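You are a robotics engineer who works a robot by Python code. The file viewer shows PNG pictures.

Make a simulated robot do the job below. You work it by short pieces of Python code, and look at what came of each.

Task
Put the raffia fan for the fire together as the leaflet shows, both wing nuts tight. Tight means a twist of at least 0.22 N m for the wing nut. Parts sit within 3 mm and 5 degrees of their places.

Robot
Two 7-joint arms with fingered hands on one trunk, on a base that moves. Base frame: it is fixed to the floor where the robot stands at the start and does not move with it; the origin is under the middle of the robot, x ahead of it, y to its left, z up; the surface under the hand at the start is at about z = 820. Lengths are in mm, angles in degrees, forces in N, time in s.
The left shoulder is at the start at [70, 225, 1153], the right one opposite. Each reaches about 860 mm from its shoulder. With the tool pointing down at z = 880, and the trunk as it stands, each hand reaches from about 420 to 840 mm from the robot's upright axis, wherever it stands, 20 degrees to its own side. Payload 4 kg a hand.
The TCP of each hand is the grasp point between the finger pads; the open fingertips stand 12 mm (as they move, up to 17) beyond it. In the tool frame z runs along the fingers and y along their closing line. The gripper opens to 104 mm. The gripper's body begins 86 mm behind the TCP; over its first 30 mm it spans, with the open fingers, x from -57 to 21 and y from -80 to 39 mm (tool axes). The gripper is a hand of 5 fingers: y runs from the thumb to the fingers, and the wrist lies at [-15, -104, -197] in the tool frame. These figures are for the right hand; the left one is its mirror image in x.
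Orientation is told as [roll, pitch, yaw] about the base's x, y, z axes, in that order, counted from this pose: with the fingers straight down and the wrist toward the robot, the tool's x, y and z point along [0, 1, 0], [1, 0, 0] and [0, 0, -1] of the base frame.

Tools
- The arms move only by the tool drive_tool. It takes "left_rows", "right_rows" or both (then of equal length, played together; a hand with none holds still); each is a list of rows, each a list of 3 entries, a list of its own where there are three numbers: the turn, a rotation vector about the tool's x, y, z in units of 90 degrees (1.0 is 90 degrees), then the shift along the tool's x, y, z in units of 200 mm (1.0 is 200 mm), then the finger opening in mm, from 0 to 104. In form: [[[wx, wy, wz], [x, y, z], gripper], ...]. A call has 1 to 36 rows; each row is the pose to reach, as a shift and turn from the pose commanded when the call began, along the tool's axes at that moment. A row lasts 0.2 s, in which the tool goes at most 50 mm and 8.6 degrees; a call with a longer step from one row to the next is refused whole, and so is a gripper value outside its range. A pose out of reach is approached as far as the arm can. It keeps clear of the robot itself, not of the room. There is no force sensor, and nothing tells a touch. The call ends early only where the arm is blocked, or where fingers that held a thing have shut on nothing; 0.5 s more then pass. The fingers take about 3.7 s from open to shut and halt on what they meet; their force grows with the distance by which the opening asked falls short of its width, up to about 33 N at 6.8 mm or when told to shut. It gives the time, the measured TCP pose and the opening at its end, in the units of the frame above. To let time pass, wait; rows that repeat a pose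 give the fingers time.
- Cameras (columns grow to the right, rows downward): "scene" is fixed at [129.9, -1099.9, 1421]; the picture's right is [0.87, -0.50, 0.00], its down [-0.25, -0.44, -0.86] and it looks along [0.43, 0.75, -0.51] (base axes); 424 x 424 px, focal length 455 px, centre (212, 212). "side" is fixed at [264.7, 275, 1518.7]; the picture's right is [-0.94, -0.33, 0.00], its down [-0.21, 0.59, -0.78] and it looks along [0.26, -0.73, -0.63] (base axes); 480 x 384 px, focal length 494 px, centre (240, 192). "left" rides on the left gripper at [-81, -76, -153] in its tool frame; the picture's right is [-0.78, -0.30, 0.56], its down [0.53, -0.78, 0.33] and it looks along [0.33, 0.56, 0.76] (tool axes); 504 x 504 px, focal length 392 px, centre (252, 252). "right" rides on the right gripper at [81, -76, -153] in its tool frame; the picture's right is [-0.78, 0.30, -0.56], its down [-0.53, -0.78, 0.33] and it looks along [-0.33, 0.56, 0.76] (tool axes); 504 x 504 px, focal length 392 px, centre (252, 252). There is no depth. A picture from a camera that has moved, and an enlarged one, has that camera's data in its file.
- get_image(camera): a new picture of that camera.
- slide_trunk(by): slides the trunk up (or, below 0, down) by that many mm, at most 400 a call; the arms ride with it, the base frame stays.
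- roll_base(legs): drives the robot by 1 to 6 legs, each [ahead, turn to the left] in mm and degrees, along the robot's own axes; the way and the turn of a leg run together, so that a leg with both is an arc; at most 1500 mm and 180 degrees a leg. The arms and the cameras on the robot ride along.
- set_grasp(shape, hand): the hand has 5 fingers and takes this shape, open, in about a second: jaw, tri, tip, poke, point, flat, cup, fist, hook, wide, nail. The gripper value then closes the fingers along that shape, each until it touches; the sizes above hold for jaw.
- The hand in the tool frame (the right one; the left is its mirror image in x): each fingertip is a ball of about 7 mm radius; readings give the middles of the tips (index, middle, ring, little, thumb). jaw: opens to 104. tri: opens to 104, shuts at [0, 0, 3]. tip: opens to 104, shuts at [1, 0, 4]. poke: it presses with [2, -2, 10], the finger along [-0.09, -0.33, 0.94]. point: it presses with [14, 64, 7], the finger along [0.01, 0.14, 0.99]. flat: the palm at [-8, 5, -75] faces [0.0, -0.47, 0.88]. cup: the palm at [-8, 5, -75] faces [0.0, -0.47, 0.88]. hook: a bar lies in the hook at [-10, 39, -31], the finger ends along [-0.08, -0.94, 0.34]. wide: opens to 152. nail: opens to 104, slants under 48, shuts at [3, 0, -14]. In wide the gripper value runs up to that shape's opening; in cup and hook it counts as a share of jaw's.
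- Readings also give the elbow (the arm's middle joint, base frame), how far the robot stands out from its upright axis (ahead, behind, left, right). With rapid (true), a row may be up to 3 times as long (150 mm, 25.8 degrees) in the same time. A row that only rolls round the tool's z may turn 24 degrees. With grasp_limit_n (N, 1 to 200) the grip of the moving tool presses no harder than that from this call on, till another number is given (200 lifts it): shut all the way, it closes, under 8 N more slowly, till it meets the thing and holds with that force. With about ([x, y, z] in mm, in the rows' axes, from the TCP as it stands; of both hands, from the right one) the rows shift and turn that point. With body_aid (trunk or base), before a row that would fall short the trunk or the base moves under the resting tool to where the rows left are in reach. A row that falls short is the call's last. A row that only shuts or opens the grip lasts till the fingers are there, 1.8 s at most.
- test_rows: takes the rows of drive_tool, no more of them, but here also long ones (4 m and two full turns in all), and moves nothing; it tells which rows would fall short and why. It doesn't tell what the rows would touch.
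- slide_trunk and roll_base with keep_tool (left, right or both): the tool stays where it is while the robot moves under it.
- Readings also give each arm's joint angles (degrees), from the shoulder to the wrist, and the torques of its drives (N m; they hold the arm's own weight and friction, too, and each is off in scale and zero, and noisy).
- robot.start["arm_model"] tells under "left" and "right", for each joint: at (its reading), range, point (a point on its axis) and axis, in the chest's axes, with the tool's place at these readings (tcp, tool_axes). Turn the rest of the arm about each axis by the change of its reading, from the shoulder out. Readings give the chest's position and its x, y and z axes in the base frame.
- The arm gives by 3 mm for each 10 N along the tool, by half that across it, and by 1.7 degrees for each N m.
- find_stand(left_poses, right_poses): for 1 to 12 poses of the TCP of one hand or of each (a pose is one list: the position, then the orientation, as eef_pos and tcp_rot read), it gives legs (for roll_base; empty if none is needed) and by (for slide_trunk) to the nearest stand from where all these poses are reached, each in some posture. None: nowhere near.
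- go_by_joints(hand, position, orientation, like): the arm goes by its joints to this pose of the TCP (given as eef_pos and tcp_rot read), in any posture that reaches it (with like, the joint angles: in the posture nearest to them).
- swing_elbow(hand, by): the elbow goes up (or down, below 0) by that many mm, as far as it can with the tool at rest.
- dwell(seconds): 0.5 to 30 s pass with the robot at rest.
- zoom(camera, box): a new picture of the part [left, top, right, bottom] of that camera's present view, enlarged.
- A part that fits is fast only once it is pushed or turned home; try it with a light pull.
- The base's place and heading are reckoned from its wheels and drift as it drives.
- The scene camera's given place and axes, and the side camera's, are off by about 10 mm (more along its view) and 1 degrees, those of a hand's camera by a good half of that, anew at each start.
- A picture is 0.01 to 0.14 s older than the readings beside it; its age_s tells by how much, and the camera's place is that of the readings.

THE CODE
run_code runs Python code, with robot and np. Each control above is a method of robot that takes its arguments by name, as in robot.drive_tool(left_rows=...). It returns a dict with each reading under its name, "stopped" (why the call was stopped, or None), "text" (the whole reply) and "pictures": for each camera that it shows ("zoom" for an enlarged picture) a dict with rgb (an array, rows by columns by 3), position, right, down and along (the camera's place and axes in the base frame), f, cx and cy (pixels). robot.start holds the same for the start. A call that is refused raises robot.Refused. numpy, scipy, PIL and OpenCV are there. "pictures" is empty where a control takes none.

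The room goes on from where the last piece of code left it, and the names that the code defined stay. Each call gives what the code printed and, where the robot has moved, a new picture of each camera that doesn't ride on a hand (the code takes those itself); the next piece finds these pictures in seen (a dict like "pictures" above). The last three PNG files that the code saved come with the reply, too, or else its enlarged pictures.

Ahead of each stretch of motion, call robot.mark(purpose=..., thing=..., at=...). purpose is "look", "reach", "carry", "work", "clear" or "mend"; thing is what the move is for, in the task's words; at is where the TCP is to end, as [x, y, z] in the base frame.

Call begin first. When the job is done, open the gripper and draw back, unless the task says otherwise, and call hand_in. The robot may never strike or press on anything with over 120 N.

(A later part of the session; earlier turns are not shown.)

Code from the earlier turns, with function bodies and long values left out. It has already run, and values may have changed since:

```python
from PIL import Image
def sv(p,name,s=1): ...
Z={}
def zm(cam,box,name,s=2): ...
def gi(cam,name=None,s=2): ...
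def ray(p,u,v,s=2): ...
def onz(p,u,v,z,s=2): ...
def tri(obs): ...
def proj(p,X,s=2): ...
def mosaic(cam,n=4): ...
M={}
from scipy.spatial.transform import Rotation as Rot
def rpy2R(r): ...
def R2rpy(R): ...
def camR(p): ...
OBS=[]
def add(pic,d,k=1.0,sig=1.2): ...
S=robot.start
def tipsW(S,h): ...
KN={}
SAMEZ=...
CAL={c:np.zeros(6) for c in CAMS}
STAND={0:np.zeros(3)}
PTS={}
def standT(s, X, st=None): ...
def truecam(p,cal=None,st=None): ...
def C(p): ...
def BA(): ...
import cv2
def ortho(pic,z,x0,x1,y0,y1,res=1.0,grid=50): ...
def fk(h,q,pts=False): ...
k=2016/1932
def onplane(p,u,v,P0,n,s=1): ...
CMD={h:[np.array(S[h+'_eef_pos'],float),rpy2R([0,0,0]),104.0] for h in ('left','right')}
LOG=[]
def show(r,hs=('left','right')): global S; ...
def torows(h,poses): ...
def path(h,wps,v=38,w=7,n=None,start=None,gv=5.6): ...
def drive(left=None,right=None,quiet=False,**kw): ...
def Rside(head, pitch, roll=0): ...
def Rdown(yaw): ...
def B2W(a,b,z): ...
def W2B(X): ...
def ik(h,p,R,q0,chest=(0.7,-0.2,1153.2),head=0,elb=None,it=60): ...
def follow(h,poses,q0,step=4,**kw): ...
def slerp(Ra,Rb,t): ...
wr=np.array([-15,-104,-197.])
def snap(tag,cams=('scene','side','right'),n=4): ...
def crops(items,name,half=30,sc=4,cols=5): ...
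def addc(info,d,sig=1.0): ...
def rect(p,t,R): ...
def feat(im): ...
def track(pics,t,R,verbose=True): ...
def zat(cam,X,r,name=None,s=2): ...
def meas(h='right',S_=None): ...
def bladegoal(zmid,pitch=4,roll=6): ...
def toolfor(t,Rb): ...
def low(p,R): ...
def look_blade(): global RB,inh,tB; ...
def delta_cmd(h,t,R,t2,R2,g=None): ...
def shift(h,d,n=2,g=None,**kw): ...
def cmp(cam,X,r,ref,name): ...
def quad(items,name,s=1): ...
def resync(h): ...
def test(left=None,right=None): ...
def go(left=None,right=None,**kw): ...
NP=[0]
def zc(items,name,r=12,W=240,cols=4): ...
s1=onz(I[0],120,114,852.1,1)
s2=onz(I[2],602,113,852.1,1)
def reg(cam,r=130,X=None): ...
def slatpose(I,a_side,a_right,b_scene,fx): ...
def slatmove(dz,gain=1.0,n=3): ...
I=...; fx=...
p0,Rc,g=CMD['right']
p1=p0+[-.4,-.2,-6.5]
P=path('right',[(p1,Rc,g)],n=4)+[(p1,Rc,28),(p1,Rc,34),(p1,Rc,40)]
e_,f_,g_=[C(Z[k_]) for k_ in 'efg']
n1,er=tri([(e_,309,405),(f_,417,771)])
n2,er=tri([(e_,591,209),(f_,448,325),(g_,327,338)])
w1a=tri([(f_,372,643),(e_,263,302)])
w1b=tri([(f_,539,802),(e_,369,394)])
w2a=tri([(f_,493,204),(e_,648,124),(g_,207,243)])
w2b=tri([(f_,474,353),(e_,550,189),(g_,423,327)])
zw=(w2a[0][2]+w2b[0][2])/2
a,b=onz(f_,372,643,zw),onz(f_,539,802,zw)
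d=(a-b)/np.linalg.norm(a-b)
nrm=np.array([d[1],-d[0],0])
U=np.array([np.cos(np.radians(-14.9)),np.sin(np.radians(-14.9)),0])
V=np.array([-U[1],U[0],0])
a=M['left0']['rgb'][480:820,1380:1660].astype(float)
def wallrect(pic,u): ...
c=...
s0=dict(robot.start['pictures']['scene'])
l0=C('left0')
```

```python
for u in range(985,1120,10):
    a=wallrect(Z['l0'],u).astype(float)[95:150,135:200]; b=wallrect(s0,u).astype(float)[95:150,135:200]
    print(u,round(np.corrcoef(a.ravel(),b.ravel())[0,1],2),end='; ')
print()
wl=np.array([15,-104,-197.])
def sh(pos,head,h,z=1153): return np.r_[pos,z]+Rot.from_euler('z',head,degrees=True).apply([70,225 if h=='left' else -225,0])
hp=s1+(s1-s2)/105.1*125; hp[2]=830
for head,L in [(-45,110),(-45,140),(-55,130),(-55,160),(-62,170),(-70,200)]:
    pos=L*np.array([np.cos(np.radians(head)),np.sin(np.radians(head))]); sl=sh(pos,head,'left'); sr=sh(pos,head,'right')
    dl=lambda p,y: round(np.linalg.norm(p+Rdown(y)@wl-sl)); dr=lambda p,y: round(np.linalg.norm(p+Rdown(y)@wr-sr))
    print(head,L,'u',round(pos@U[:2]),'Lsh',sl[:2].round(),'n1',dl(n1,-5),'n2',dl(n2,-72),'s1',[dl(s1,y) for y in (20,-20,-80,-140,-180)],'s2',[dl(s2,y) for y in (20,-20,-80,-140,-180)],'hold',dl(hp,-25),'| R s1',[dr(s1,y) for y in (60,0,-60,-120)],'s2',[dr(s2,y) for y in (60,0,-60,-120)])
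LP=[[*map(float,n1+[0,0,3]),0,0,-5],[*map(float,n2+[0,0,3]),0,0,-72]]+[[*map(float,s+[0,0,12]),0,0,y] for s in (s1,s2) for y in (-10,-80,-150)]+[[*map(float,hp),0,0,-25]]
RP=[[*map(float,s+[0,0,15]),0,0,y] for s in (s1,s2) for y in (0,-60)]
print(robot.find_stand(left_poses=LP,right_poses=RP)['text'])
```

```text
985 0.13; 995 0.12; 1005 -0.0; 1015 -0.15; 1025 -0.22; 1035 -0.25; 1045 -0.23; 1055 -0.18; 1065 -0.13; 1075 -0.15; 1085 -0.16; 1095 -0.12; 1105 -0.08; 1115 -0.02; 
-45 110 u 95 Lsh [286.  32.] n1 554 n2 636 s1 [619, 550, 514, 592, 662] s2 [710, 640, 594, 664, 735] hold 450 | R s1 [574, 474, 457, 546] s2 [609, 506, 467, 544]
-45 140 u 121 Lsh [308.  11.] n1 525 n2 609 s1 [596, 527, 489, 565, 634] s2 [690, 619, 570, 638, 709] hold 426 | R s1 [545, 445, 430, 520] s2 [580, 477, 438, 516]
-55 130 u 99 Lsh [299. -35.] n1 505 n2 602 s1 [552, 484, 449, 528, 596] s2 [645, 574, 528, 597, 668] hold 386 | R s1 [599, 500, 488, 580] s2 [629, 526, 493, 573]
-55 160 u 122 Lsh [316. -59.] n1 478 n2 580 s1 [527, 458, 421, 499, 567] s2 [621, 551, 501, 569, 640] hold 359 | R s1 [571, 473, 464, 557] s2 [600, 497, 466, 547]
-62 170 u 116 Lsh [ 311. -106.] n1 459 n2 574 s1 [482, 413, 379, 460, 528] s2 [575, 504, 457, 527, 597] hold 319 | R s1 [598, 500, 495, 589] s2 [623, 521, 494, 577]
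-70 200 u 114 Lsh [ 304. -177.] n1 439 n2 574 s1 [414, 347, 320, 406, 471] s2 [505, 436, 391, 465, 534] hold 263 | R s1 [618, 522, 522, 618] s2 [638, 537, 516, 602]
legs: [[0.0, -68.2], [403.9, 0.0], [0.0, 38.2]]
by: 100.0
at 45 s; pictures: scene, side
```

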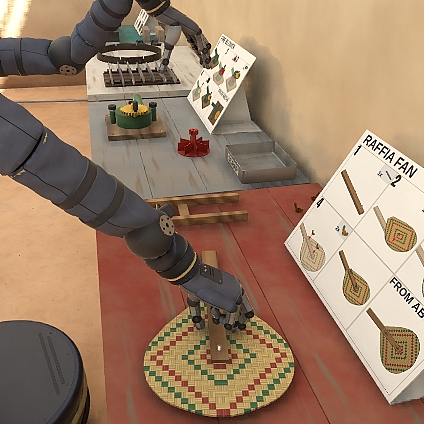

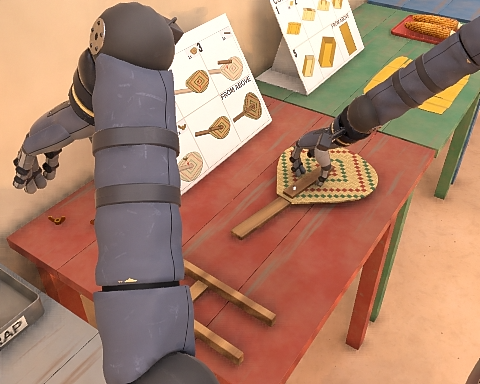

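```python
sc=C('scene0')
for z_ in (250,300,350): print(z_,[np.hypot(*onz(sc,*q,z_,1)[:2]).round() for q in [(70,1281),(200,1300),(300,1380),(345,1500),(320,1630)]])
p0,Rc,g=CMD['right']; pw=np.array([195,-745,965.]); Rw=Rdown(-35)
robot.mark(purpose='clear',thing='short slat',at=pw.tolist())
go(right=path('right',[(p0+[0,0,35],Rc,44),(p0+[-70,-40,90],slerp(Rc,Rw,.4),44),(pw,Rw,44)],v=32))
robot.mark(purpose='reach',thing='wing nut',at=[803,-337,830])
r=robot.roll_base(legs=[[0,-64],[165,0]],keep_tool='both'); print(r['text']); show(r,[])
```

```text
250 [np.float64(268.0), np.float64(266.0), np.float64(262.0), np.float64(276.0), np.float64(290.0)]
300 [np.float64(218.0), np.float64(233.0), np.float64(254.0), np.float64(288.0), np.float64(315.0)]
350 [np.float64(172.0), np.float64(209.0), np.float64(254.0), np.float64(306.0), np.float64(342.0)]
t 48.3 stopped None base [1.7, 0.7, 0.1] chest [-0.4, -0.3, 1152.4]
right [194.0, -745.4, 964.4] [0.2, 0.1, -34.9] gap 43.7 | err [-1.  -0.4 -0.6] cmd rpy [  0.   0. -35.]
  tips [[9.3, 29.3, 4.5], [-8.8, 28.3, 3.3], [-25.0, -7.1, -55.1], [-36.0, -9.6, -61.6], [0.0, -29.7, 3.7]]
  q [-3.2, 135.4, -85.0, 91.9, 59.0, 33.1, 80.4] tau [0.89, 15.08, 0.98, -4.95, 0.3, 0.21, -0.04] elbow [83.9, -467.8, 1376.0]
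t: 53.1
left_eef_pos: [603.1, -92.9, 1146.9]
left_tcp_rot: [-0.2, -0.1, 1.3]
left_finger_gap: 103.7
left_shape: jaw
left_fingertips: [[-6.1, 58.0, 2.0], [11.1, 60.0, 4.1], [28.4, 60.3, 0.9], [43.0, 57.3, -19.1], [-0.3, -58.9, 2.0]]
left_joint angles: [95.9, 34.9, -63.2, 96.8, 57.7, -115.3, 74.7]
left_joint torques: [15.64, 0.76, 5.85, 0.59, -0.84, 0.4, 0.05]
left_elbow: [493.7, 190.6, 1190.7]
right_eef_pos: [207.5, -740.4, 963.7]
right_tcp_rot: [0.0, 0.1, -33.8]
right_finger_gap: 43.7
right_shape: tri
right_fingertips: [[9.3, 29.3, 4.5], [-8.8, 28.3, 3.3], [-25.0, -7.1, -55.1], [-36.0, -9.6, -61.6], [0.0, -29.7, 3.7]]
right_joint angles: [-35.2, 146.8, -30.4, 87.8, 48.1, 22.9, 99.9]
right_joint torques: [12.27, 8.94, 1.29, -5.07, 0.29, -0.09, -0.07]
right_elbow: [17.8, -475.8, 1364.0]
trunk travel left (down, up): [-647.0, 293.0]
robot x, y, heading: [3.9, -0.6, -27.9]
stands out: [643.0, 270.0, 477.0, 623.0]
chest position: [-0.0, 0.0, 1152.2]
chest axes: [[0.8846, -0.4664, -0.0004], [0.4664, 0.8846, -0.0001], [0.0004, -0.0001, 1.0]]
cut short: leg 1
t 53.1 stopped None base [3.9, -0.6, -27.9] chest [-0.0, 0.0, 1152.2]
at 53 s; pictures: scene, side
```

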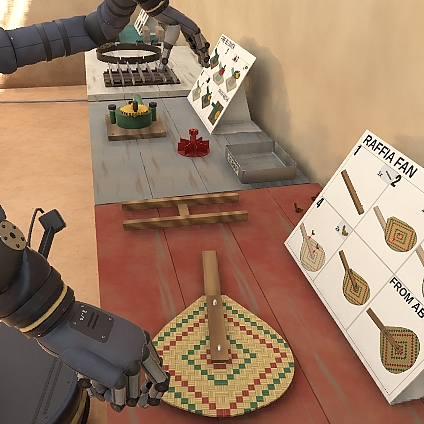

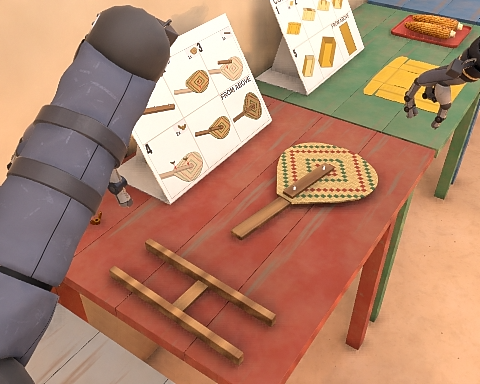

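```python
resync('left');resync('right')
robot.mark(purpose='reach',thing='wing nut',at=[803,-337,830])
show(robot.swing_elbow(hand='right',by=-260),['right'])
resync('left');resync('right')
go(left=path('left',[(np.array([715,-215,990.]),Rdown(-8),104)]))
r=robot.roll_base(legs=[[0,-37],[165,0]],keep_tool='both'); print(r['text'].split('\n')[-1]); show(r)
```

```text
resync left [ 603.35  -92.86 1146.77] [-0.19 -0.06  1.16] was [ 601.6 -104.  1146.9] [0. 0. 0.] rms 0.49673201470434303
resync right [ 207.69 -740.91  964.44] [  0.05   0.12 -33.86] was [ 195. -745.  965.] [  0.   0. -35.] rms 0.37123237983289675
t 55.2 stopped None base [3.9, -0.6, -27.9] chest [-0.7, -0.3, 1152.1]
right [207.5, -740.7, 964.2] [0.0, 0.0, -33.8] gap 43.7 | err [-0.19  0.21 -0.24] cmd rpy [  0.05   0.12 -33.86]
  tips [[9.3, 29.3, 4.5], [-8.8, 28.3, 3.3], [-25.0, -7.1, -55.1], [-36.0, -9.6, -61.6], [0.0, -29.7, 3.7]]
  q [-23.4, 125.2, -12.8, 87.8, -41.1, 21.1, 168.5] tau [9.39, 12.67, 5.26, -3.84, 0.14, -0.77, -0.07] elbow [-90.6, -515.1, 1315.1]
resync left [ 603.35  -92.86 1146.77] [-0.19 -0.06  1.16] was [ 603.35  -92.86 1146.77] [-0.19 -0.06  1.16] rms 0.49673201470434303
resync right [ 207.69 -740.91  964.44] [  0.05   0.12 -33.86] was [ 207.69 -740.91  964.44] [  0.05   0.12 -33.86] rms 0.37123237983289675
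t 57.3 stopped None base [3.9, -0.6, -27.9] chest [-0.5, 0.0, 1152.3]
left [715.4, -215.4, 992.9] [0.2, 0.0, -7.8] gap 103.9 | err [ 0.4 -0.4  2.9] cmd rpy [ 0.  0. -8.]
  tips [[-6.1, 58.0, 2.0], [11.1, 60.0, 4.1], [28.4, 60.3, 0.9], [43.0, 57.3, -19.1], [-0.3, -58.9, 2.0]]
  q [87.6, 18.3, -77.6, 61.0, 49.9, -81.3, 61.6] tau [19.81, 1.06, 5.92, 2.09, -0.89, 0.58, 0.14] elbow [488.1, 91.3, 1144.3]
cut short: leg 1
t 61.3 stopped None base [-1.6, 1.5, -49.1] chest [-0.2, -0.2, 1152.8]
left [718.7, -209.7, 990.8] [0.0, -0.1, -7.6] gap 103.9 | err [3.7 5.3 0.8] cmd rpy [ 0.  0. -8.]
  tips [[-6.1, 58.0, 2.0], [11.1, 60.0, 4.1], [28.4, 60.3, 0.9], [43.0, 57.3, -19.1], [-0.3, -58.9, 2.0]]
  q [84.1, 56.3, -75.1, 88.4, 51.1, -87.7, 70.4] tau [14.87, 2.11, 6.73, 1.46, -0.73, 0.52, -0.06] elbow [548.3, 115.7, 1139.0]
right [215.6, -738.0, 964.1] [0.0, 0.3, -33.5] gap 43.7 | err [ 7.91  2.91 -0.34] cmd rpy [  0.05   0.12 -33.86]
  tips [[9.3, 29.3, 4.5], [-8.8, 28.3, 3.3], [-25.0, -7.1, -55.1], [-36.0, -9.6, -61.6], [0.0, -29.7, 3.7]]
  q [-58.2, 147.5, 25.2, 68.8, -35.2, 27.3, 167.3] tau [18.23, 2.98, 4.65, -4.2, 0.06, -0.8, -0.05] elbow [-91.0, -499.8, 1286.2]
at 61 s; pictures: scene, side
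```

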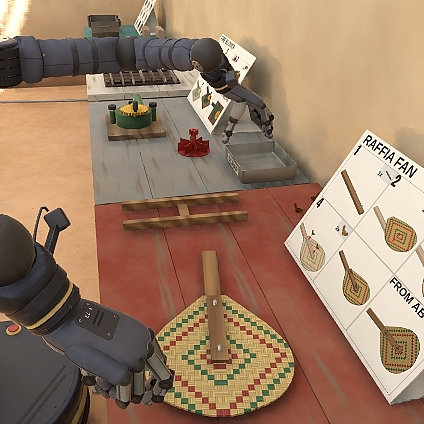

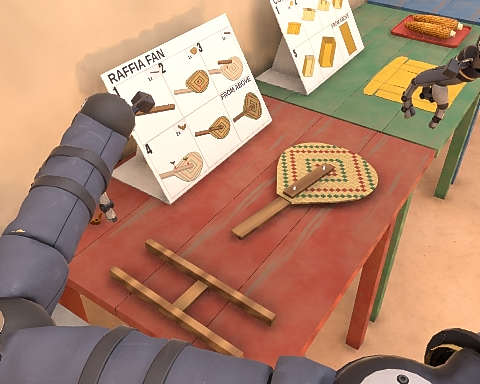

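```python
robot.mark(purpose='reach',thing='wing nut',at=[803,-337,830])
r=robot.roll_base(legs=[[148,-8]],keep_tool='left'); print(r['text'].split('\n')[-1]); show(r)
show(robot.set_grasp(shape='tri',hand='left'),['left'])
resync('left');resync('right')
CUR=1;STAND[1]=np.zeros(3)
snap('2',('scene','side','left'))
sv(M['left2'],'a.png',.5)
```

```text
chest axes: [[0.5459, -0.8378, -0.0003], [0.8378, 0.5459, -0.0002], [0.0003, -0.0002, 1.0]]
t 65.2 stopped None base [89.2, -116.3, -56.8] chest [89.9, -118.7, 1153.9]
left [719.7, -210.0, 991.7] [-0.1, -0.1, -7.6] gap 103.9 | err [4.7 5.  1.7] cmd rpy [ 0.  0. -8.]
  tips [[-6.1, 58.0, 2.0], [11.1, 60.0, 4.1], [28.4, 60.3, 0.9], [43.0, 57.3, -19.1], [-0.3, -58.9, 2.0]]
  q [76.8, 94.2, -70.3, 125.8, 58.0, -88.5, 80.2] tau [4.88, 3.42, 6.46, 0.61, -0.94, 0.24, 0.08] elbow [589.6, 128.4, 1162.7]
right [202.0, -879.7, 964.3] [0.0, 0.4, -41.4] gap 43.7 | err [  -5.69 -138.79   -0.14] cmd rpy [  0.05   0.12 -33.86]
  tips [[9.3, 29.3, 4.5], [-8.8, 28.3, 3.3], [-25.0, -7.1, -55.1], [-36.0, -9.6, -61.6], [0.0, -29.7, 3.7]]
  q [-58.6, 147.1, 26.2, 68.7, -36.7, 27.8, 168.2] tau [18.07, 3.03, 4.59, -4.17, 0.01, -0.77, 0.0] elbow [-66.8, -605.5, 1287.3]
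t 66.1 stopped None base [89.2, -116.3, -56.8] chest [89.7, -118.5, 1153.9]
left [719.5, -209.7, 992.0] [-0.1, -0.2, -7.6] gap 102.2 | err [4.5 5.3 2. ] cmd rpy [ 0.  0. -8.]
  tips [[-7.8, 57.9, 2.1], [9.2, 59.2, 4.5], [25.1, -7.7, -52.5], [36.7, -9.2, -55.8], [-0.3, -58.9, 2.0]]
  q [76.8, 94.2, -70.3, 125.8, 58.0, -88.5, 80.2] tau [5.72, 3.43, 6.36, -0.1, -0.85, 0.34, 0.03] elbow [590.8, 130.5, 1163.3]
resync left [ 719.1  -208.96  991.98] [-0.08 -0.12 -7.68] was [ 715. -215.  990.] [ 0.  0. -8.] rms 0.47041937762921204
resync right [ 201.78 -880.09  964.42] [  0.07   0.43 -41.36] was [ 207.69 -740.91  964.44] [  0.05   0.12 -33.86] rms 0.4059472630841867
at 66 s; pictures: scene, side, a.png
```

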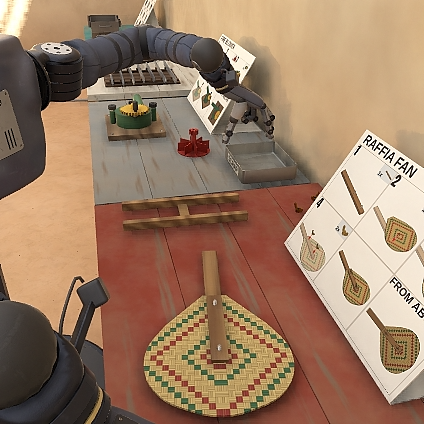

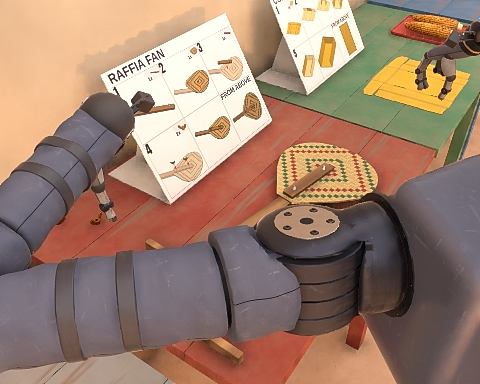

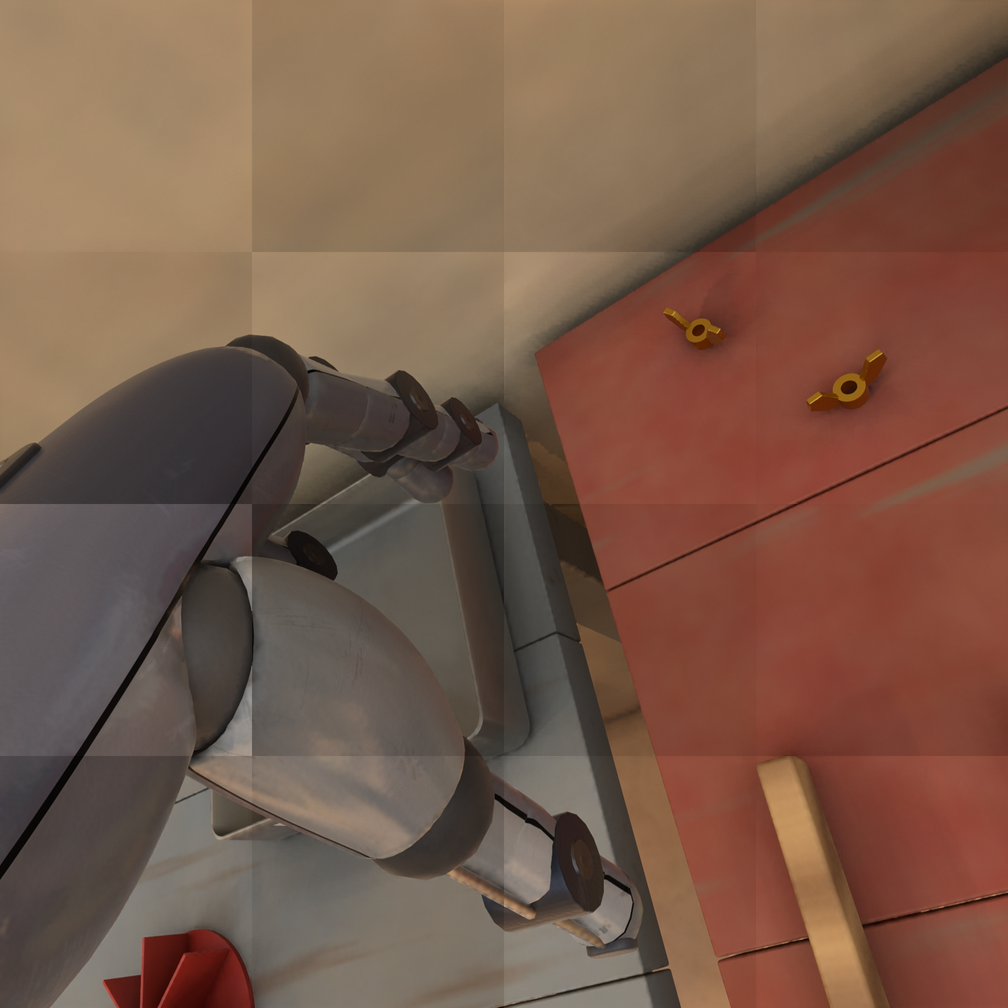

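```python
add('left2',dict(n1=(849.5,387),n2=(699.5,330),Tfl=(535,354),Tp3=(608,591)),2,1.5)
BA()
l2=C('left2'); print('wall foot u',[onz(l2,*q,0,.5)@U for q in [(606,720),(636,710)]])
TL=tipsW(S,'left');TR=tipsW(S,'right')
for n,x in dict(l2i=TL[0],l2m=TL[1],l2t=TL[4],r2i=TR[0],r2t=TR[4]).items(): KN[n]=(x,1)
w=lambda n: standT(1,KN[n][0])[0]
info=crops([('scene2','l2i',w('l2i')),('scene2','l2t',w('l2t')),('side2','l2t',w('l2t')),('side2','r2i',w('r2i')),('side2','r2t',w('r2t'))],'a',half=28,sc=4)
```

```text
res ('right1', 'Stl') [5.09 0.91]
res ('right1', 'Sbl') [-4.41 -0.85]
cost 34.70297879905162 256
scene [-14.7   -1.97   9.59  -0.94  -0.13  -1.56]
side [-2.82 -3.02 -4.13 -0.36 -0.23 -0.07]
left [-1.56  2.7  -0.82 -0.08  0.05  0.04]
right [ 0.29  7.78 -5.13 -0.08  0.18 -0.27]
{0: array([0., 0., 0.]), 1: array([-6.95, -2.52, -0.7 ])}
wall foot u [np.float64(1002.0934355633077), np.float64(999.6727215097683)]
at 66 s; pictures: a.png
```

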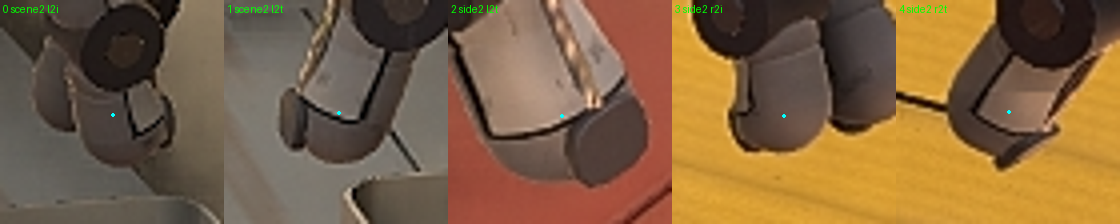

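```python
addc(info,{0:(121,121),1:(338,121),3:(783,110),4:(1000,110)},2)
BA()
def W2O(X):
    a=STAND[CUR]; Rz=Rot.from_euler('z',a[2],degrees=True).as_matrix(); c=np.array([450,-550,0.])
    return Rz.T@(np.array(X)-c-[a[0],a[1],0])+c
def O2W(X): return standT(CUR,X)[0]
def measW(h):
    p,R=meas(h); p,Rz=standT(CUR,p); return p,Rz@R
n1=PTS['n1'].copy();n2=PTS['n2'].copy(); zt=PTS['Tfl'][2]; print(n1,n2,zt)
Rn=Rdown(-5.15-STAND[1][2]); pn=W2O(n1)-Rn@[0.5,2,0]; pn[2]=zt+12.6
robot.mark(purpose='reach',thing='wing nut',at=pn.tolist())
go(left=path('left',[(pn+[-8,12,55],Rn,46),(pn+[0,0,4],Rn,26)],v=24))
p,R=measW('left'); print('nut in tool',R.T@(n1-p))
quad([('scene',n1,40),('side',n1,40),('left',n1,40)],'a',1.2)
```

```text
res ('right1', 'Stl') [4.98 0.9 ]
res ('right1', 'Sbl') [-4.53 -0.86]
cost 35.455982034599046 276
scene [-15.    -1.92   9.52  -0.93  -0.12  -1.57]
side [-2.6  -3.   -4.27 -0.35 -0.24 -0.06]
left [-1.57  2.87 -0.95 -0.06  0.03  0.04]
right [ 0.28  7.87 -5.33 -0.07  0.18 -0.26]
{0: array([0., 0., 0.]), 1: array([-6.59, -2.97, -0.65])}
[ 802.54 -337.11  828.  ] [ 879.2  -310.13  827.96] 819.3865965124239
t 69.4 stopped None base [89.2, -116.3, -56.8] chest [89.7, -118.7, 1153.8]
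left [803.9, -331.4, 834.6] [0.0, -0.1, -4.7] gap 24.9 | err [-0.74 -0.96 -1.39] cmd rpy [ 0.   0.  -4.5]
  tips [[-8.1, 17.2, 2.2], [9.3, 17.1, 1.7], [25.6, -7.1, -56.8], [36.6, -7.5, -63.0], [-0.8, -12.9, 1.9]]
  q [65.2, 66.6, -78.4, 91.5, 42.1, -73.4, 86.5] tau [11.66, 6.45, 6.6, 1.88, -0.91, 0.2, 0.12] elbow [635.8, -8.1, 1092.7]
nut in tool [1.52 2.65 6.61]
at 69 s; pictures: scene, side, a.png
```

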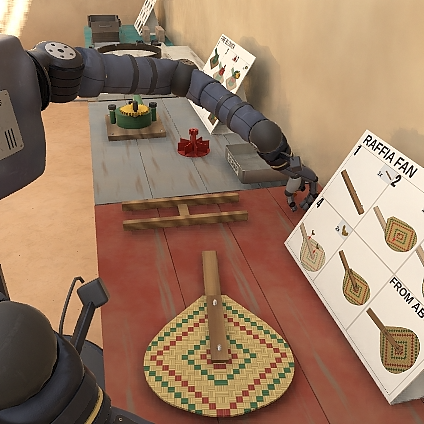

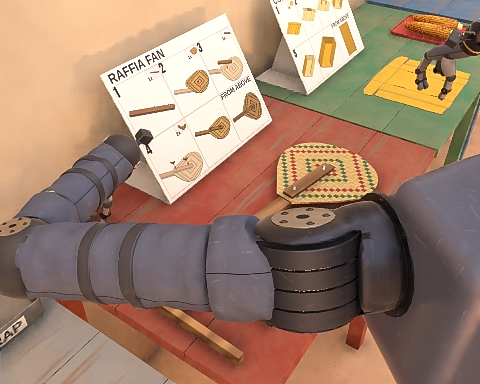

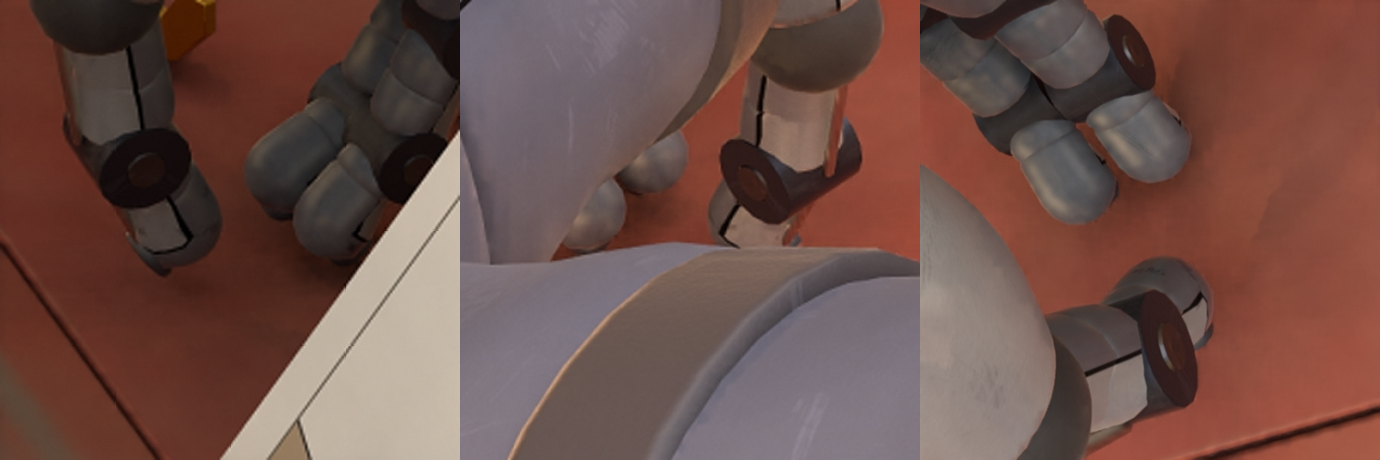

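```python
zat('scene',n1+[0,40,0],130,'a');gi('left','b',1.6);zat('side',n1+[0,40,0],130,'c',1.3)
print(S['text'])
```

```text
t: 69.4
left_eef_pos: [803.9, -331.4, 834.6]
left_tcp_rot: [0.0, -0.1, -4.7]
left_finger_gap: 24.9
left_shape: tri
left_fingertips: [[-8.1, 17.2, 2.2], [9.3, 17.1, 1.7], [25.6, -7.1, -56.8], [36.6, -7.5, -63.0], [-0.8, -12.9, 1.9]]
left_joint angles: [65.2, 66.6, -78.4, 91.5, 42.1, -73.4, 86.5]
left_joint torques: [11.66, 6.45, 6.6, 1.88, -0.91, 0.2, 0.12]
left_elbow: [635.8, -8.1, 1092.7]
right_eef_pos: [201.9, -879.8, 964.3]
right_tcp_rot: [0.0, 0.4, -41.4]
right_finger_gap: 43.7
right_shape: tri
right_fingertips: [[9.3, 29.3, 4.5], [-8.8, 28.3, 3.3], [-25.0, -7.1, -55.1], [-36.0, -9.6, -61.6], [0.0, -29.7, 3.7]]
right_joint angles: [-58.6, 147.1, 26.2, 68.7, -36.7, 27.7, 168.2]
right_joint torques: [17.35, 3.25, 4.81, -4.52, 0.07, -0.68, -0.06]
right_elbow: [-66.8, -605.5, 1287.3]
left joints allow a turn about the tool's z of: [140.0, -110.0]
trunk travel left (down, up): [-649.0, 291.0]
robot x, y, heading: [89.2, -116.3, -56.8]
stands out: [766.0, 270.0, 587.0, 472.0]
chest position: [89.7, -118.7, 1153.8]
chest axes: [[0.5462, -0.8377, -0.0002], [0.8377, 0.5462, 0.0], [0.0001, -0.0002, 1.0]]
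at 69 s; pictures: a.png, b.png, c.png
```

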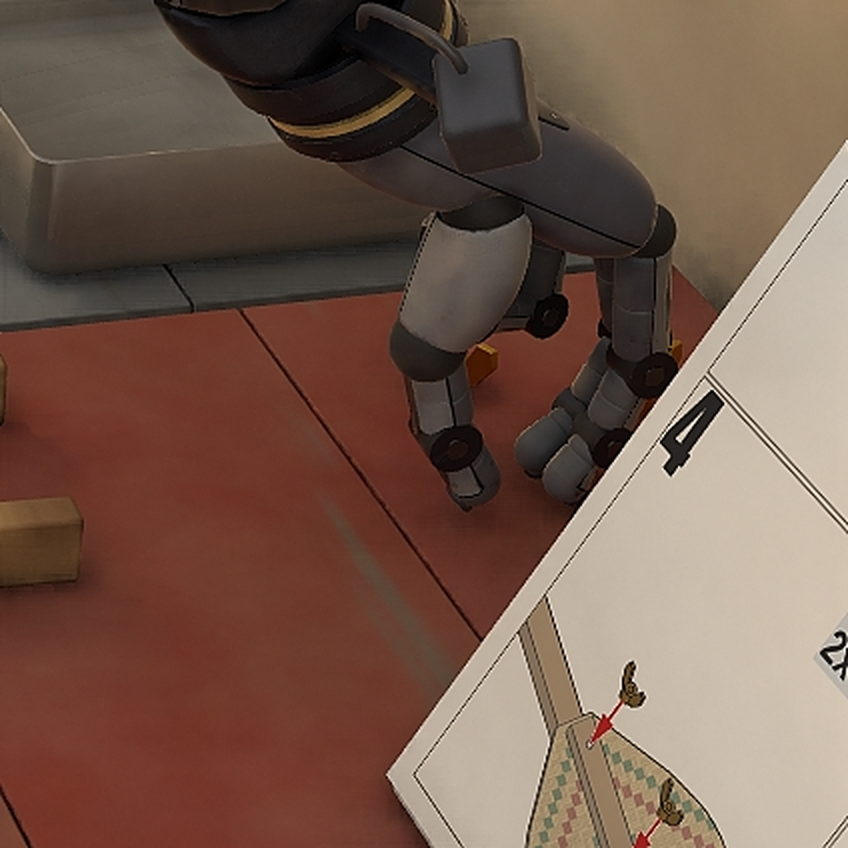

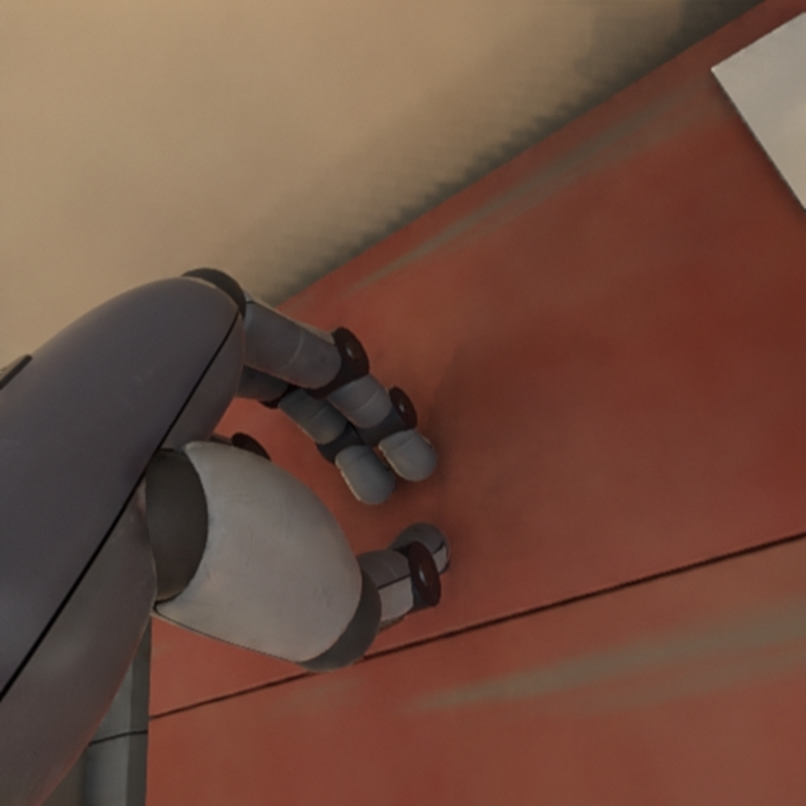

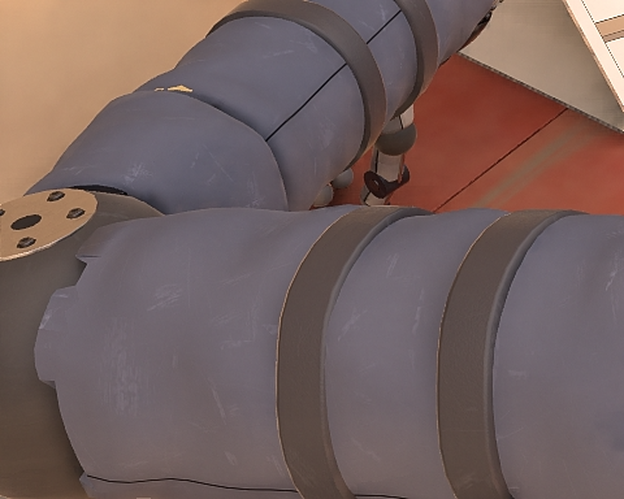

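```python
X=onz(C(Z['a']),485,350,837.5); print(X,X@U,X@V,X-n1)
p0=CMD['left'][0]; ph=W2O(X)+[-12,14,0]; ph[2]=885
robot.mark(purpose='mend',thing='wing nut',at=ph.tolist())
go(left=path('left',[(p0+[0,4,35],Rn,26),(ph,Rn,26)],v=24))
quad([('scene',X,60),('side',X,60),('left',X,60)],'a',1.2)
```

```text
[ 836.98 -281.33  837.5 ] 881.1779987142569 -56.650490409319076 [34.44 55.78  9.5 ]
t 71.1 stopped None base [89.2, -116.3, -56.8] chest [89.7, -118.4, 1153.8]
left [828.3, -260.1, 881.7] [-0.2, -0.1, -4.6] gap 25.4 | err [-0.18 -0.17 -3.3 ] cmd rpy [ 0.   0.  -4.5]
  tips [[-8.9, 19.9, 3.9], [8.8, 19.9, 4.0], [25.3, -7.0, -55.6], [37.2, -8.0, -60.8], [-0.3, -20.4, 2.6]]
  q [65.8, 78.9, -74.8, 97.3, 47.8, -71.8, 79.0] tau [8.9, 6.65, 7.28, 1.3, -0.87, 0.28, 0.06] elbow [626.1, 54.0, 1126.8]
at 71 s; pictures: scene, side, a.png
```

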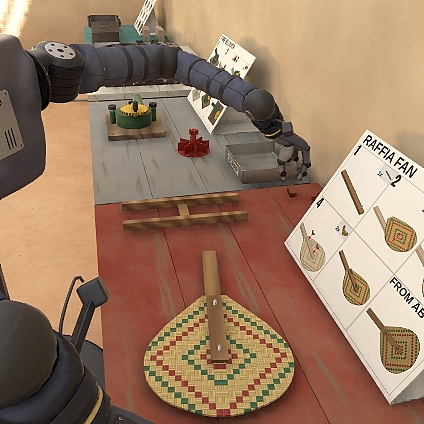

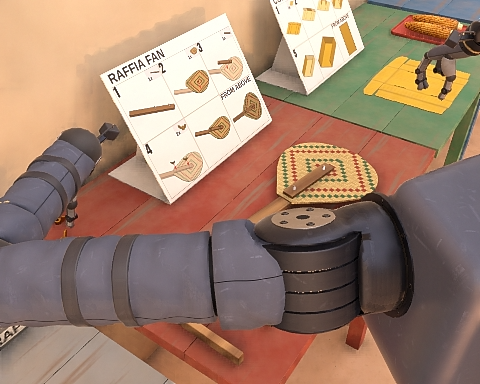

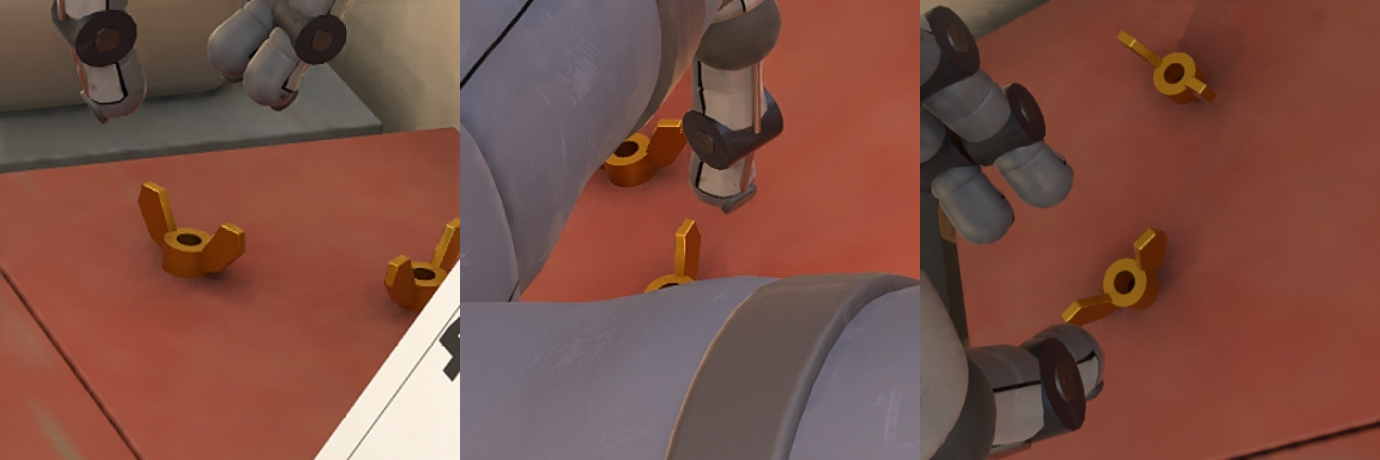

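```python
Z['b']['cam']='left';Z['b']['stand']=1
za,zb=C(Z['a']),C(Z['b']); Sp=LOG[-2]; T=[O2W(x) for x in tipsW(Sp,'left')]
for a,b,i in [((567,477),(413,457),0),((540,453),(371,480),1),((473,481),(422,550),4)]: print(tri([(za,*a,2),(zb,*b,1.6)]),T[i])
T=[O2W(x) for x in tipsW(S,'left')]
nn=X+[-5,13,-9.5]
I=zc([('scene','n',nn),('left','n',nn),('left','n2',n2),('scene','th',T[4]),('scene','idx',(T[0]+T[1])/2),('side','th',T[4])],'c',r=22,W=400,cols=3)
```

```text
(array([ 817. , -345.6,  830.8]), [1.2, 1.2]) [ 816.13 -348.04  832.43]
(array([ 821.3, -327.8,  828.7]), [1.2, 1.2]) [ 817.65 -330.71  832.93]
(array([ 788.3, -336.6,  832.9]), [1.3, 1.3]) [ 786.84 -337.97  832.68]
at 71 s; pictures: c.png
```

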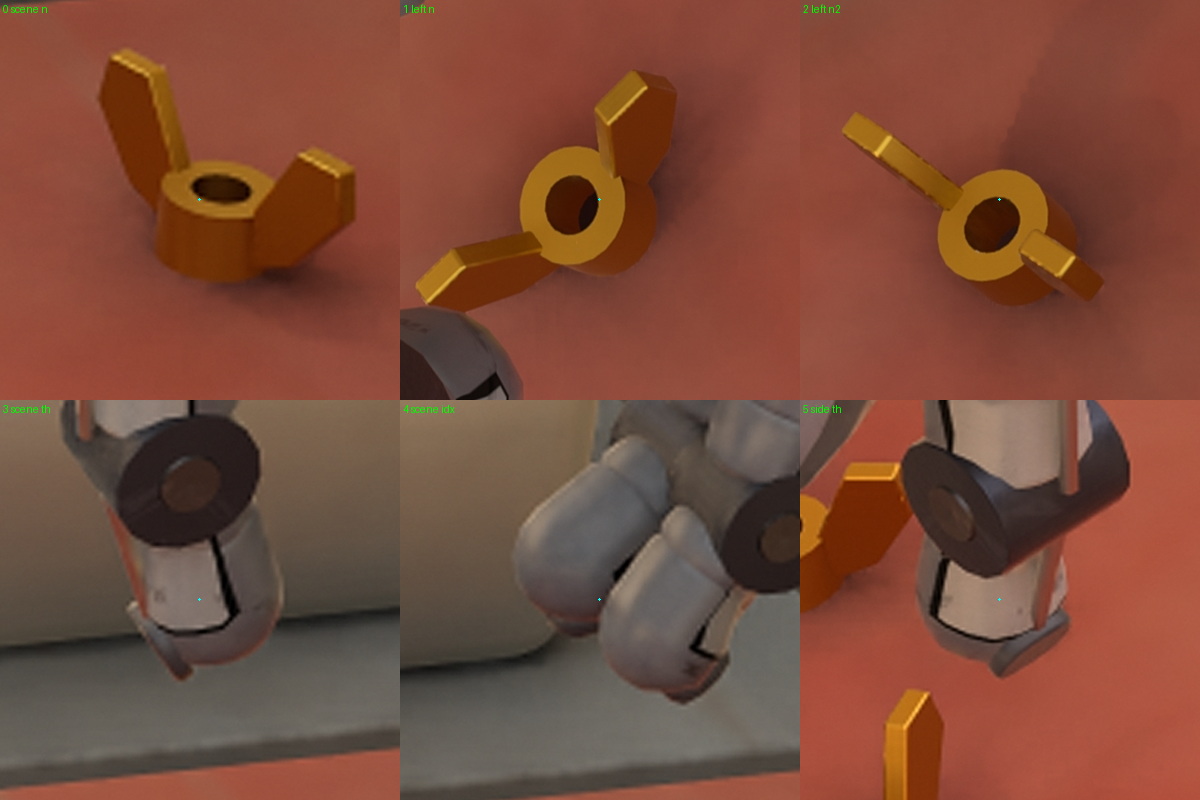

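```python
def uncorr(q):
    q=dict(q); c=CAL[q['cam']]; R=camR(q); pos=np.array(q['position'])
    if q['cam'] in('left','right'):
        pos=W2O(pos); R=standT(CUR,pos)[1].T@R
    R=R@Rot.from_rotvec(np.radians(c[3:])).as_matrix().T; q['position']=pos-R@c[:3]; q['right'],q['down'],q['along']=R.T; return q
def addz(q,d,sig):
    NP[0]+=1; k='z%d'%NP[0]; M[k]=uncorr(q); add(k,d,1,sig)
T=tipsW(S,'left')
for n,i in (('l3i',0),('l3m',1),('l3t',4)): KN[n]=(T[i],1)
addz(I[0],dict(n1b=(221,188),wa=(137,60),wb=(326,159)),2.5)
addz(I[1],dict(n1b=(572,205),wa=(441,276),wb=(621,97)),5)
addz(I[2],dict(n2=(992,224)),5)
addz(I[3],dict(l3t=(210,597)),5);addz(I[5],dict(l3t=(992,600)),5);addz(I[4],dict(l3i=(663,632),l3m=(577,560)),5)
SAMEZ+= [('n1b','n2'),('wa','wb')]
T=[O2W(x) for x in T]
J=zc([('left','i',T[0]),('left','m',T[1]),('left','t',T[4]),('left','Tfl',PTS['Tfl'])],'c',r=14,W=280,cols=4)
```

```text
at 71 s; pictures: c.png
```

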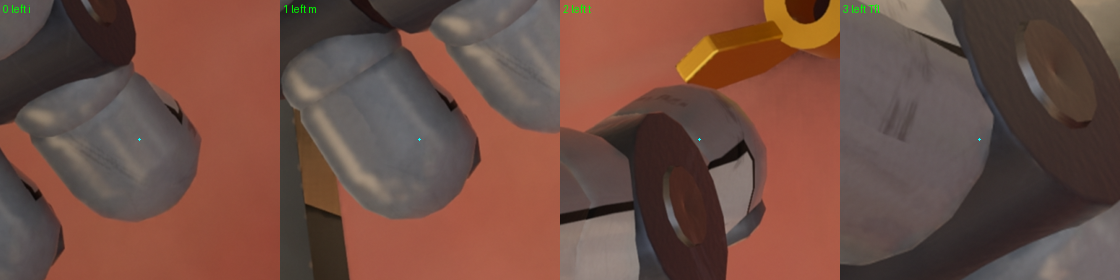

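```python
addz(J[0],dict(l3i=(130,150)),4);addz(J[1],dict(l3m=(403,146)),4);addz(J[2],dict(l3t=(686,163)),4)
OBS[:]=[o for o in OBS if not(o[0]=='left0' and o[1].startswith('ltip'))]
BA()
for n in('n1b','n2','wa','wb','Tfl','s1t','l3i','l3m','l3t'): print(n,PTS[n], O2W(KN[n][0]) if n in KN else '')
print(np.degrees(np.arctan2(*(PTS['wa']-PTS['wb'])[1::-1])))
za,zb=C(Z['a']),C(Z['b']); T=[O2W(x) for x in tipsW(Sp,'left')]
for a,b,i in [((567,477),(413,457),0),((540,453),(371,480),1),((473,481),(422,550),4)]: print(tri([(za,*a,2),(zb,*b,1.6)]),T[i])
```

```text
res ('right1', 'Stl') [5.29 0.96]
res ('left2', 'n2') [-1.24  2.73]
cost 46.25520612947437 300
scene [-16.1   -2.68  15.95  -0.97  -0.12  -1.66]
side [-3.86 -1.65 -0.94 -0.27 -0.14 -0.15]
left [ 0.17 -0.15 -0.77 -0.45  0.02  0.21]
right [ 0.73  7.91 -4.18 -0.1   0.12 -0.34]
{0: array([0., 0., 0.]), 1: array([-6.8 , -3.1 , -0.51])}
n1b [ 832.73 -267.1   828.71] 
n2 [ 875.98 -309.89  828.74] 
wa [ 830.33 -253.4   838.52] 
wb [ 835.06 -280.76  838.52] 
Tfl [ 949.33 -237.97  819.77] 
s1t [ 436.43 -553.96  853.37] 
l3i [ 843.29 -278.05  877.87] [ 843.1  -277.23  877.87]
l3m [ 845.47 -260.11  878.01] [ 844.68 -259.6   877.7 ]
l3t [ 803.16 -265.3   879.34] [ 803.72 -265.07  879.07]
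99.8165336212385
(array([ 813.4, -347.8,  833.7]), [0.2, 0.2]) [ 815.43 -347.29  832.43]
(array([ 817.7, -330.2,  831.4]), [0.2, 0.2]) [ 816.91 -329.95  832.93]
(array([ 786.1, -338. ,  834.4]), [0.3, 0.3]) [ 786.12 -337.29  832.68]
at 71 s; pictures: none, as the robot has not moved
```

```python
n1=PTS['n1b'].copy(); zt=PTS['Tfl'][2]
Rn=Rdown(9.8-STAND[1][2]); pn=W2O(n1)+Rn@[13.2,0,0]; pn[2]=n1[2]-8.6+13+3.3
robot.mark(purpose='mend',thing='wing nut',at=pn.tolist())
show(robot.set_grasp(shape='tip',hand='left'),['left']); CMD['left'][2]=104
P=path('left',[(pn+[0,0,24],Rn,24),(pn+[0,0,7],Rn,24)],n=20,v=6,gv=4)
P=[(p,R,max(24,104-5.8*(i+1))) for i,(p,R,g) in enumerate(P)]; print([(round(p[2]-pn[2]),round(g)) for p,R,g in P])
go(left=P,grasp_limit_n=5)
p,R=measW('left'); print('nut in tool',R.T@(n1-p))
I=zc([('scene','n',n1),('left','n',n1),('side','n',n1)],'a',r=32,W=440,cols=3)
```

```text
t 72.0 stopped None base [89.2, -116.3, -56.8] chest [89.7, -118.6, 1153.8]
left [828.3, -260.5, 881.7] [-0.1, -0.2, -4.6] gap 101.6 | err [-0.18 -0.57 -3.3 ] cmd rpy [ 0.   0.  -4.5]
  tips [[-1.8, 59.0, 2.0], [8.1, -2.9, -42.8], [25.3, -7.0, -55.6], [37.2, -8.0, -60.8], [1.0, -58.8, 2.1]]
  q [65.9, 78.8, -74.8, 97.2, 47.7, -71.9, 79.0] tau [9.54, 5.83, 6.32, 0.87, -0.78, 0.32, 0.09] elbow [625.1, 54.1, 1123.1]
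[(49, 98), (48, 92), (48, 87), (48, 81), (47, 75), (46, 69), (45, 63), (43, 58), (41, 52), (39, 46), (37, 40), (34, 34), (32, 29), (29, 24), (26, 24), (24, 24), (19, 24), (15, 24), (10, 24), (7, 24)]
t 76.5 stopped None base [89.2, -116.3, -56.8] chest [89.8, -118.7, 1153.8]
left [836.3, -247.2, 843.6] [0.1, -0.2, 10.3] gap 22.5 | err [1.7  0.35 0.19] cmd rpy [ 0.    0.   10.31]
  tips [[-0.4, 19.2, 3.9], [8.9, -4.3, -48.1], [24.6, -7.9, -56.3], [36.5, -8.1, -60.5], [0.6, -19.2, 2.9]]
  q [62.0, 74.6, -75.4, 92.8, 43.9, -77.6, 93.8] tau [9.33, 6.94, 6.25, 1.51, -0.9, 0.19, 0.1] elbow [632.9, 34.3, 1107.2]
nut in tool [-13.27  -1.78  14.86]
at 76 s; pictures: scene, side, a.png
```

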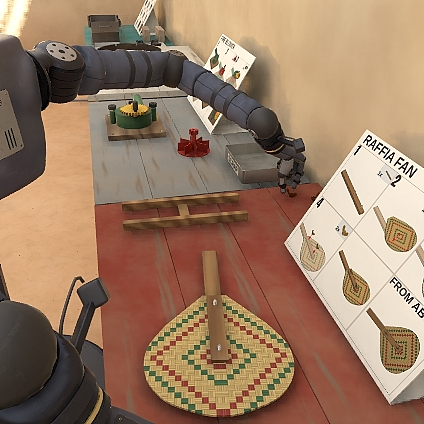

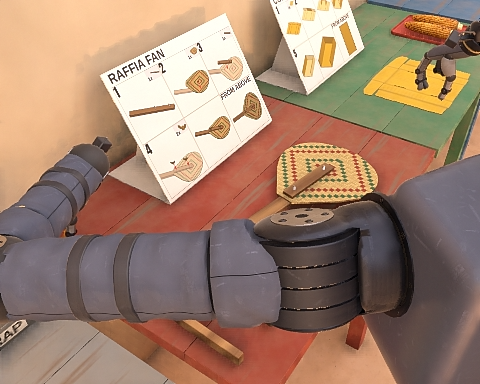

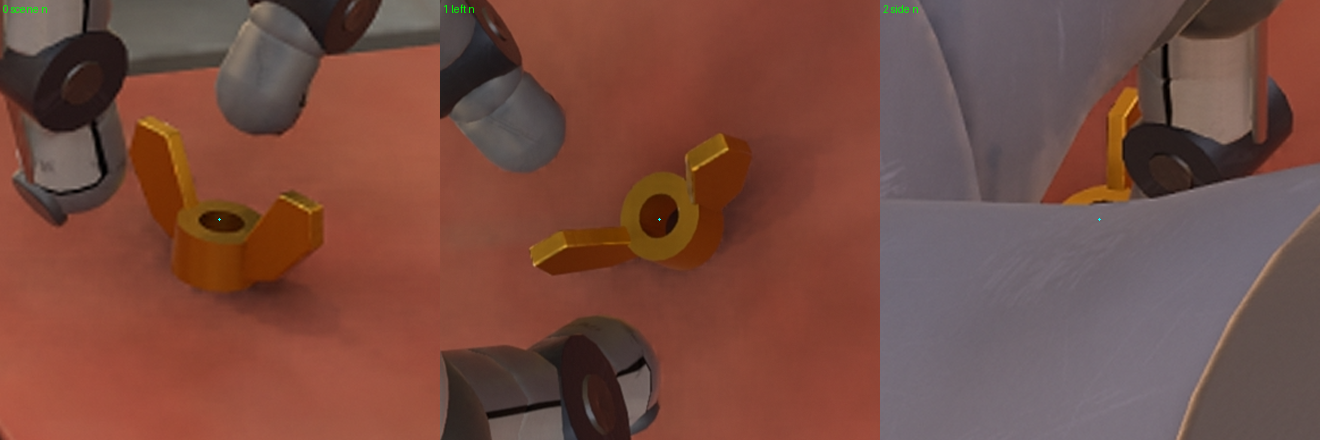

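```python
shift('left',Rn@[0,-1.3,6.3],n=4)
p,R=measW('left'); e=R.T@(n1-p); print('nut in tool',e)
if abs(e[0]+13)<1.5 and abs(e[1])<1.5 and abs(e[2]-8)<1.5:
    p0=CMD['left'][0]
    go(left=[(p0,Rn,g) for g in (18,12,0,0)],grasp_limit_n=5)
I=zc([('scene','n',n1),('left','n',n1)],'a',r=32,W=440,cols=3)
```

```text
t 77.6 stopped None base [89.2, -116.3, -56.8] chest [89.6, -120.2, 1152.6]
left [833.1, -247.9, 837.5] [0.1, -0.2, 10.3] gap 22.5 | err [-0.22 -0.11  0.39] cmd rpy [ 0.    0.   10.31]
  tips [[-0.4, 19.2, 3.9], [8.9, -4.3, -48.1], [24.6, -7.9, -56.3], [36.5, -8.1, -60.5], [0.6, -19.2, 2.9]]
  q [65.3, 74.7, -80.5, 92.7, 44.4, -76.3, 95.2] tau [9.74, 6.48, 6.56, 0.35, -0.87, 0.15, 0.06] elbow [629.1, 34.8, 1109.6]
nut in tool [-13.14   1.51   8.77]
at 78 s; pictures: scene, side, a.png
```

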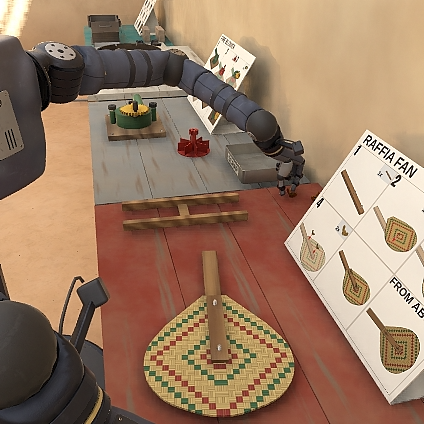

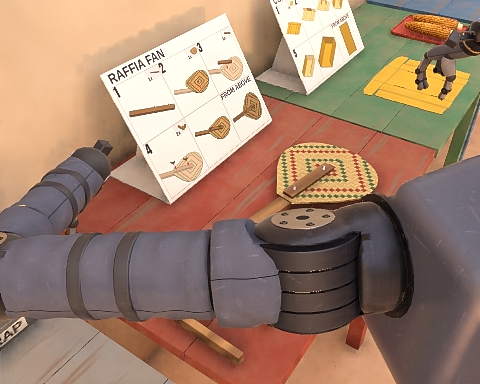

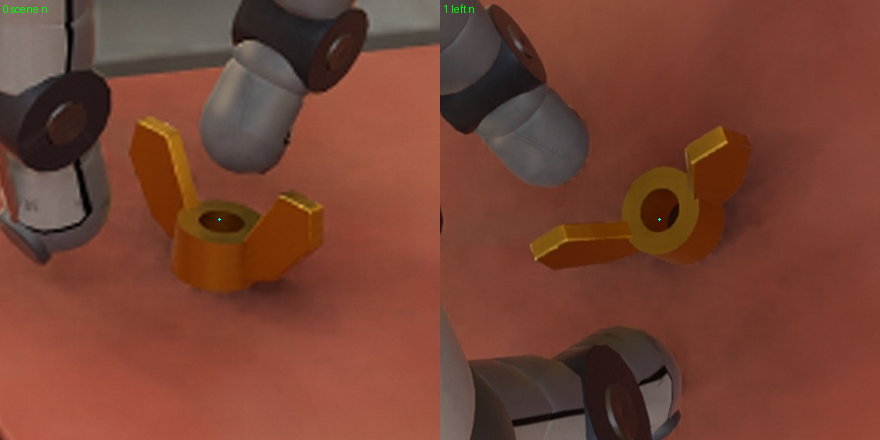

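```python
p0=CMD['left'][0]+Rn@[0,1.8,0.7]
go(left=[(p0,Rn,g) for g in (20,14,0,0)],grasp_limit_n=5)
I=zc([('scene','n',n1),('left','n',n1)],'a',r=32,W=440,cols=3)
```

```text
t 80.1 stopped None base [89.2, -116.3, -56.8] chest [89.7, -120.3, 1152.5]
left [836.1, -247.9, 837.0] [0.1, -0.2, 10.3] gap 0.2 | err [ 1.   -0.44  0.59] cmd rpy [ 0.    0.   10.31]
  tips [[-3.0, 5.4, 4.4], [8.9, -3.4, -50.3], [24.6, -6.9, -57.7], [35.7, -8.0, -65.3], [-0.4, -8.4, 2.0]]
  q [65.3, 74.6, -80.4, 92.4, 44.4, -76.1, 95.0] tau [9.38, 6.06, 6.88, 0.97, -0.87, 0.11, 0.09] elbow [629.1, 34.8, 1109.6]
at 80 s; pictures: scene, side, a.png
```

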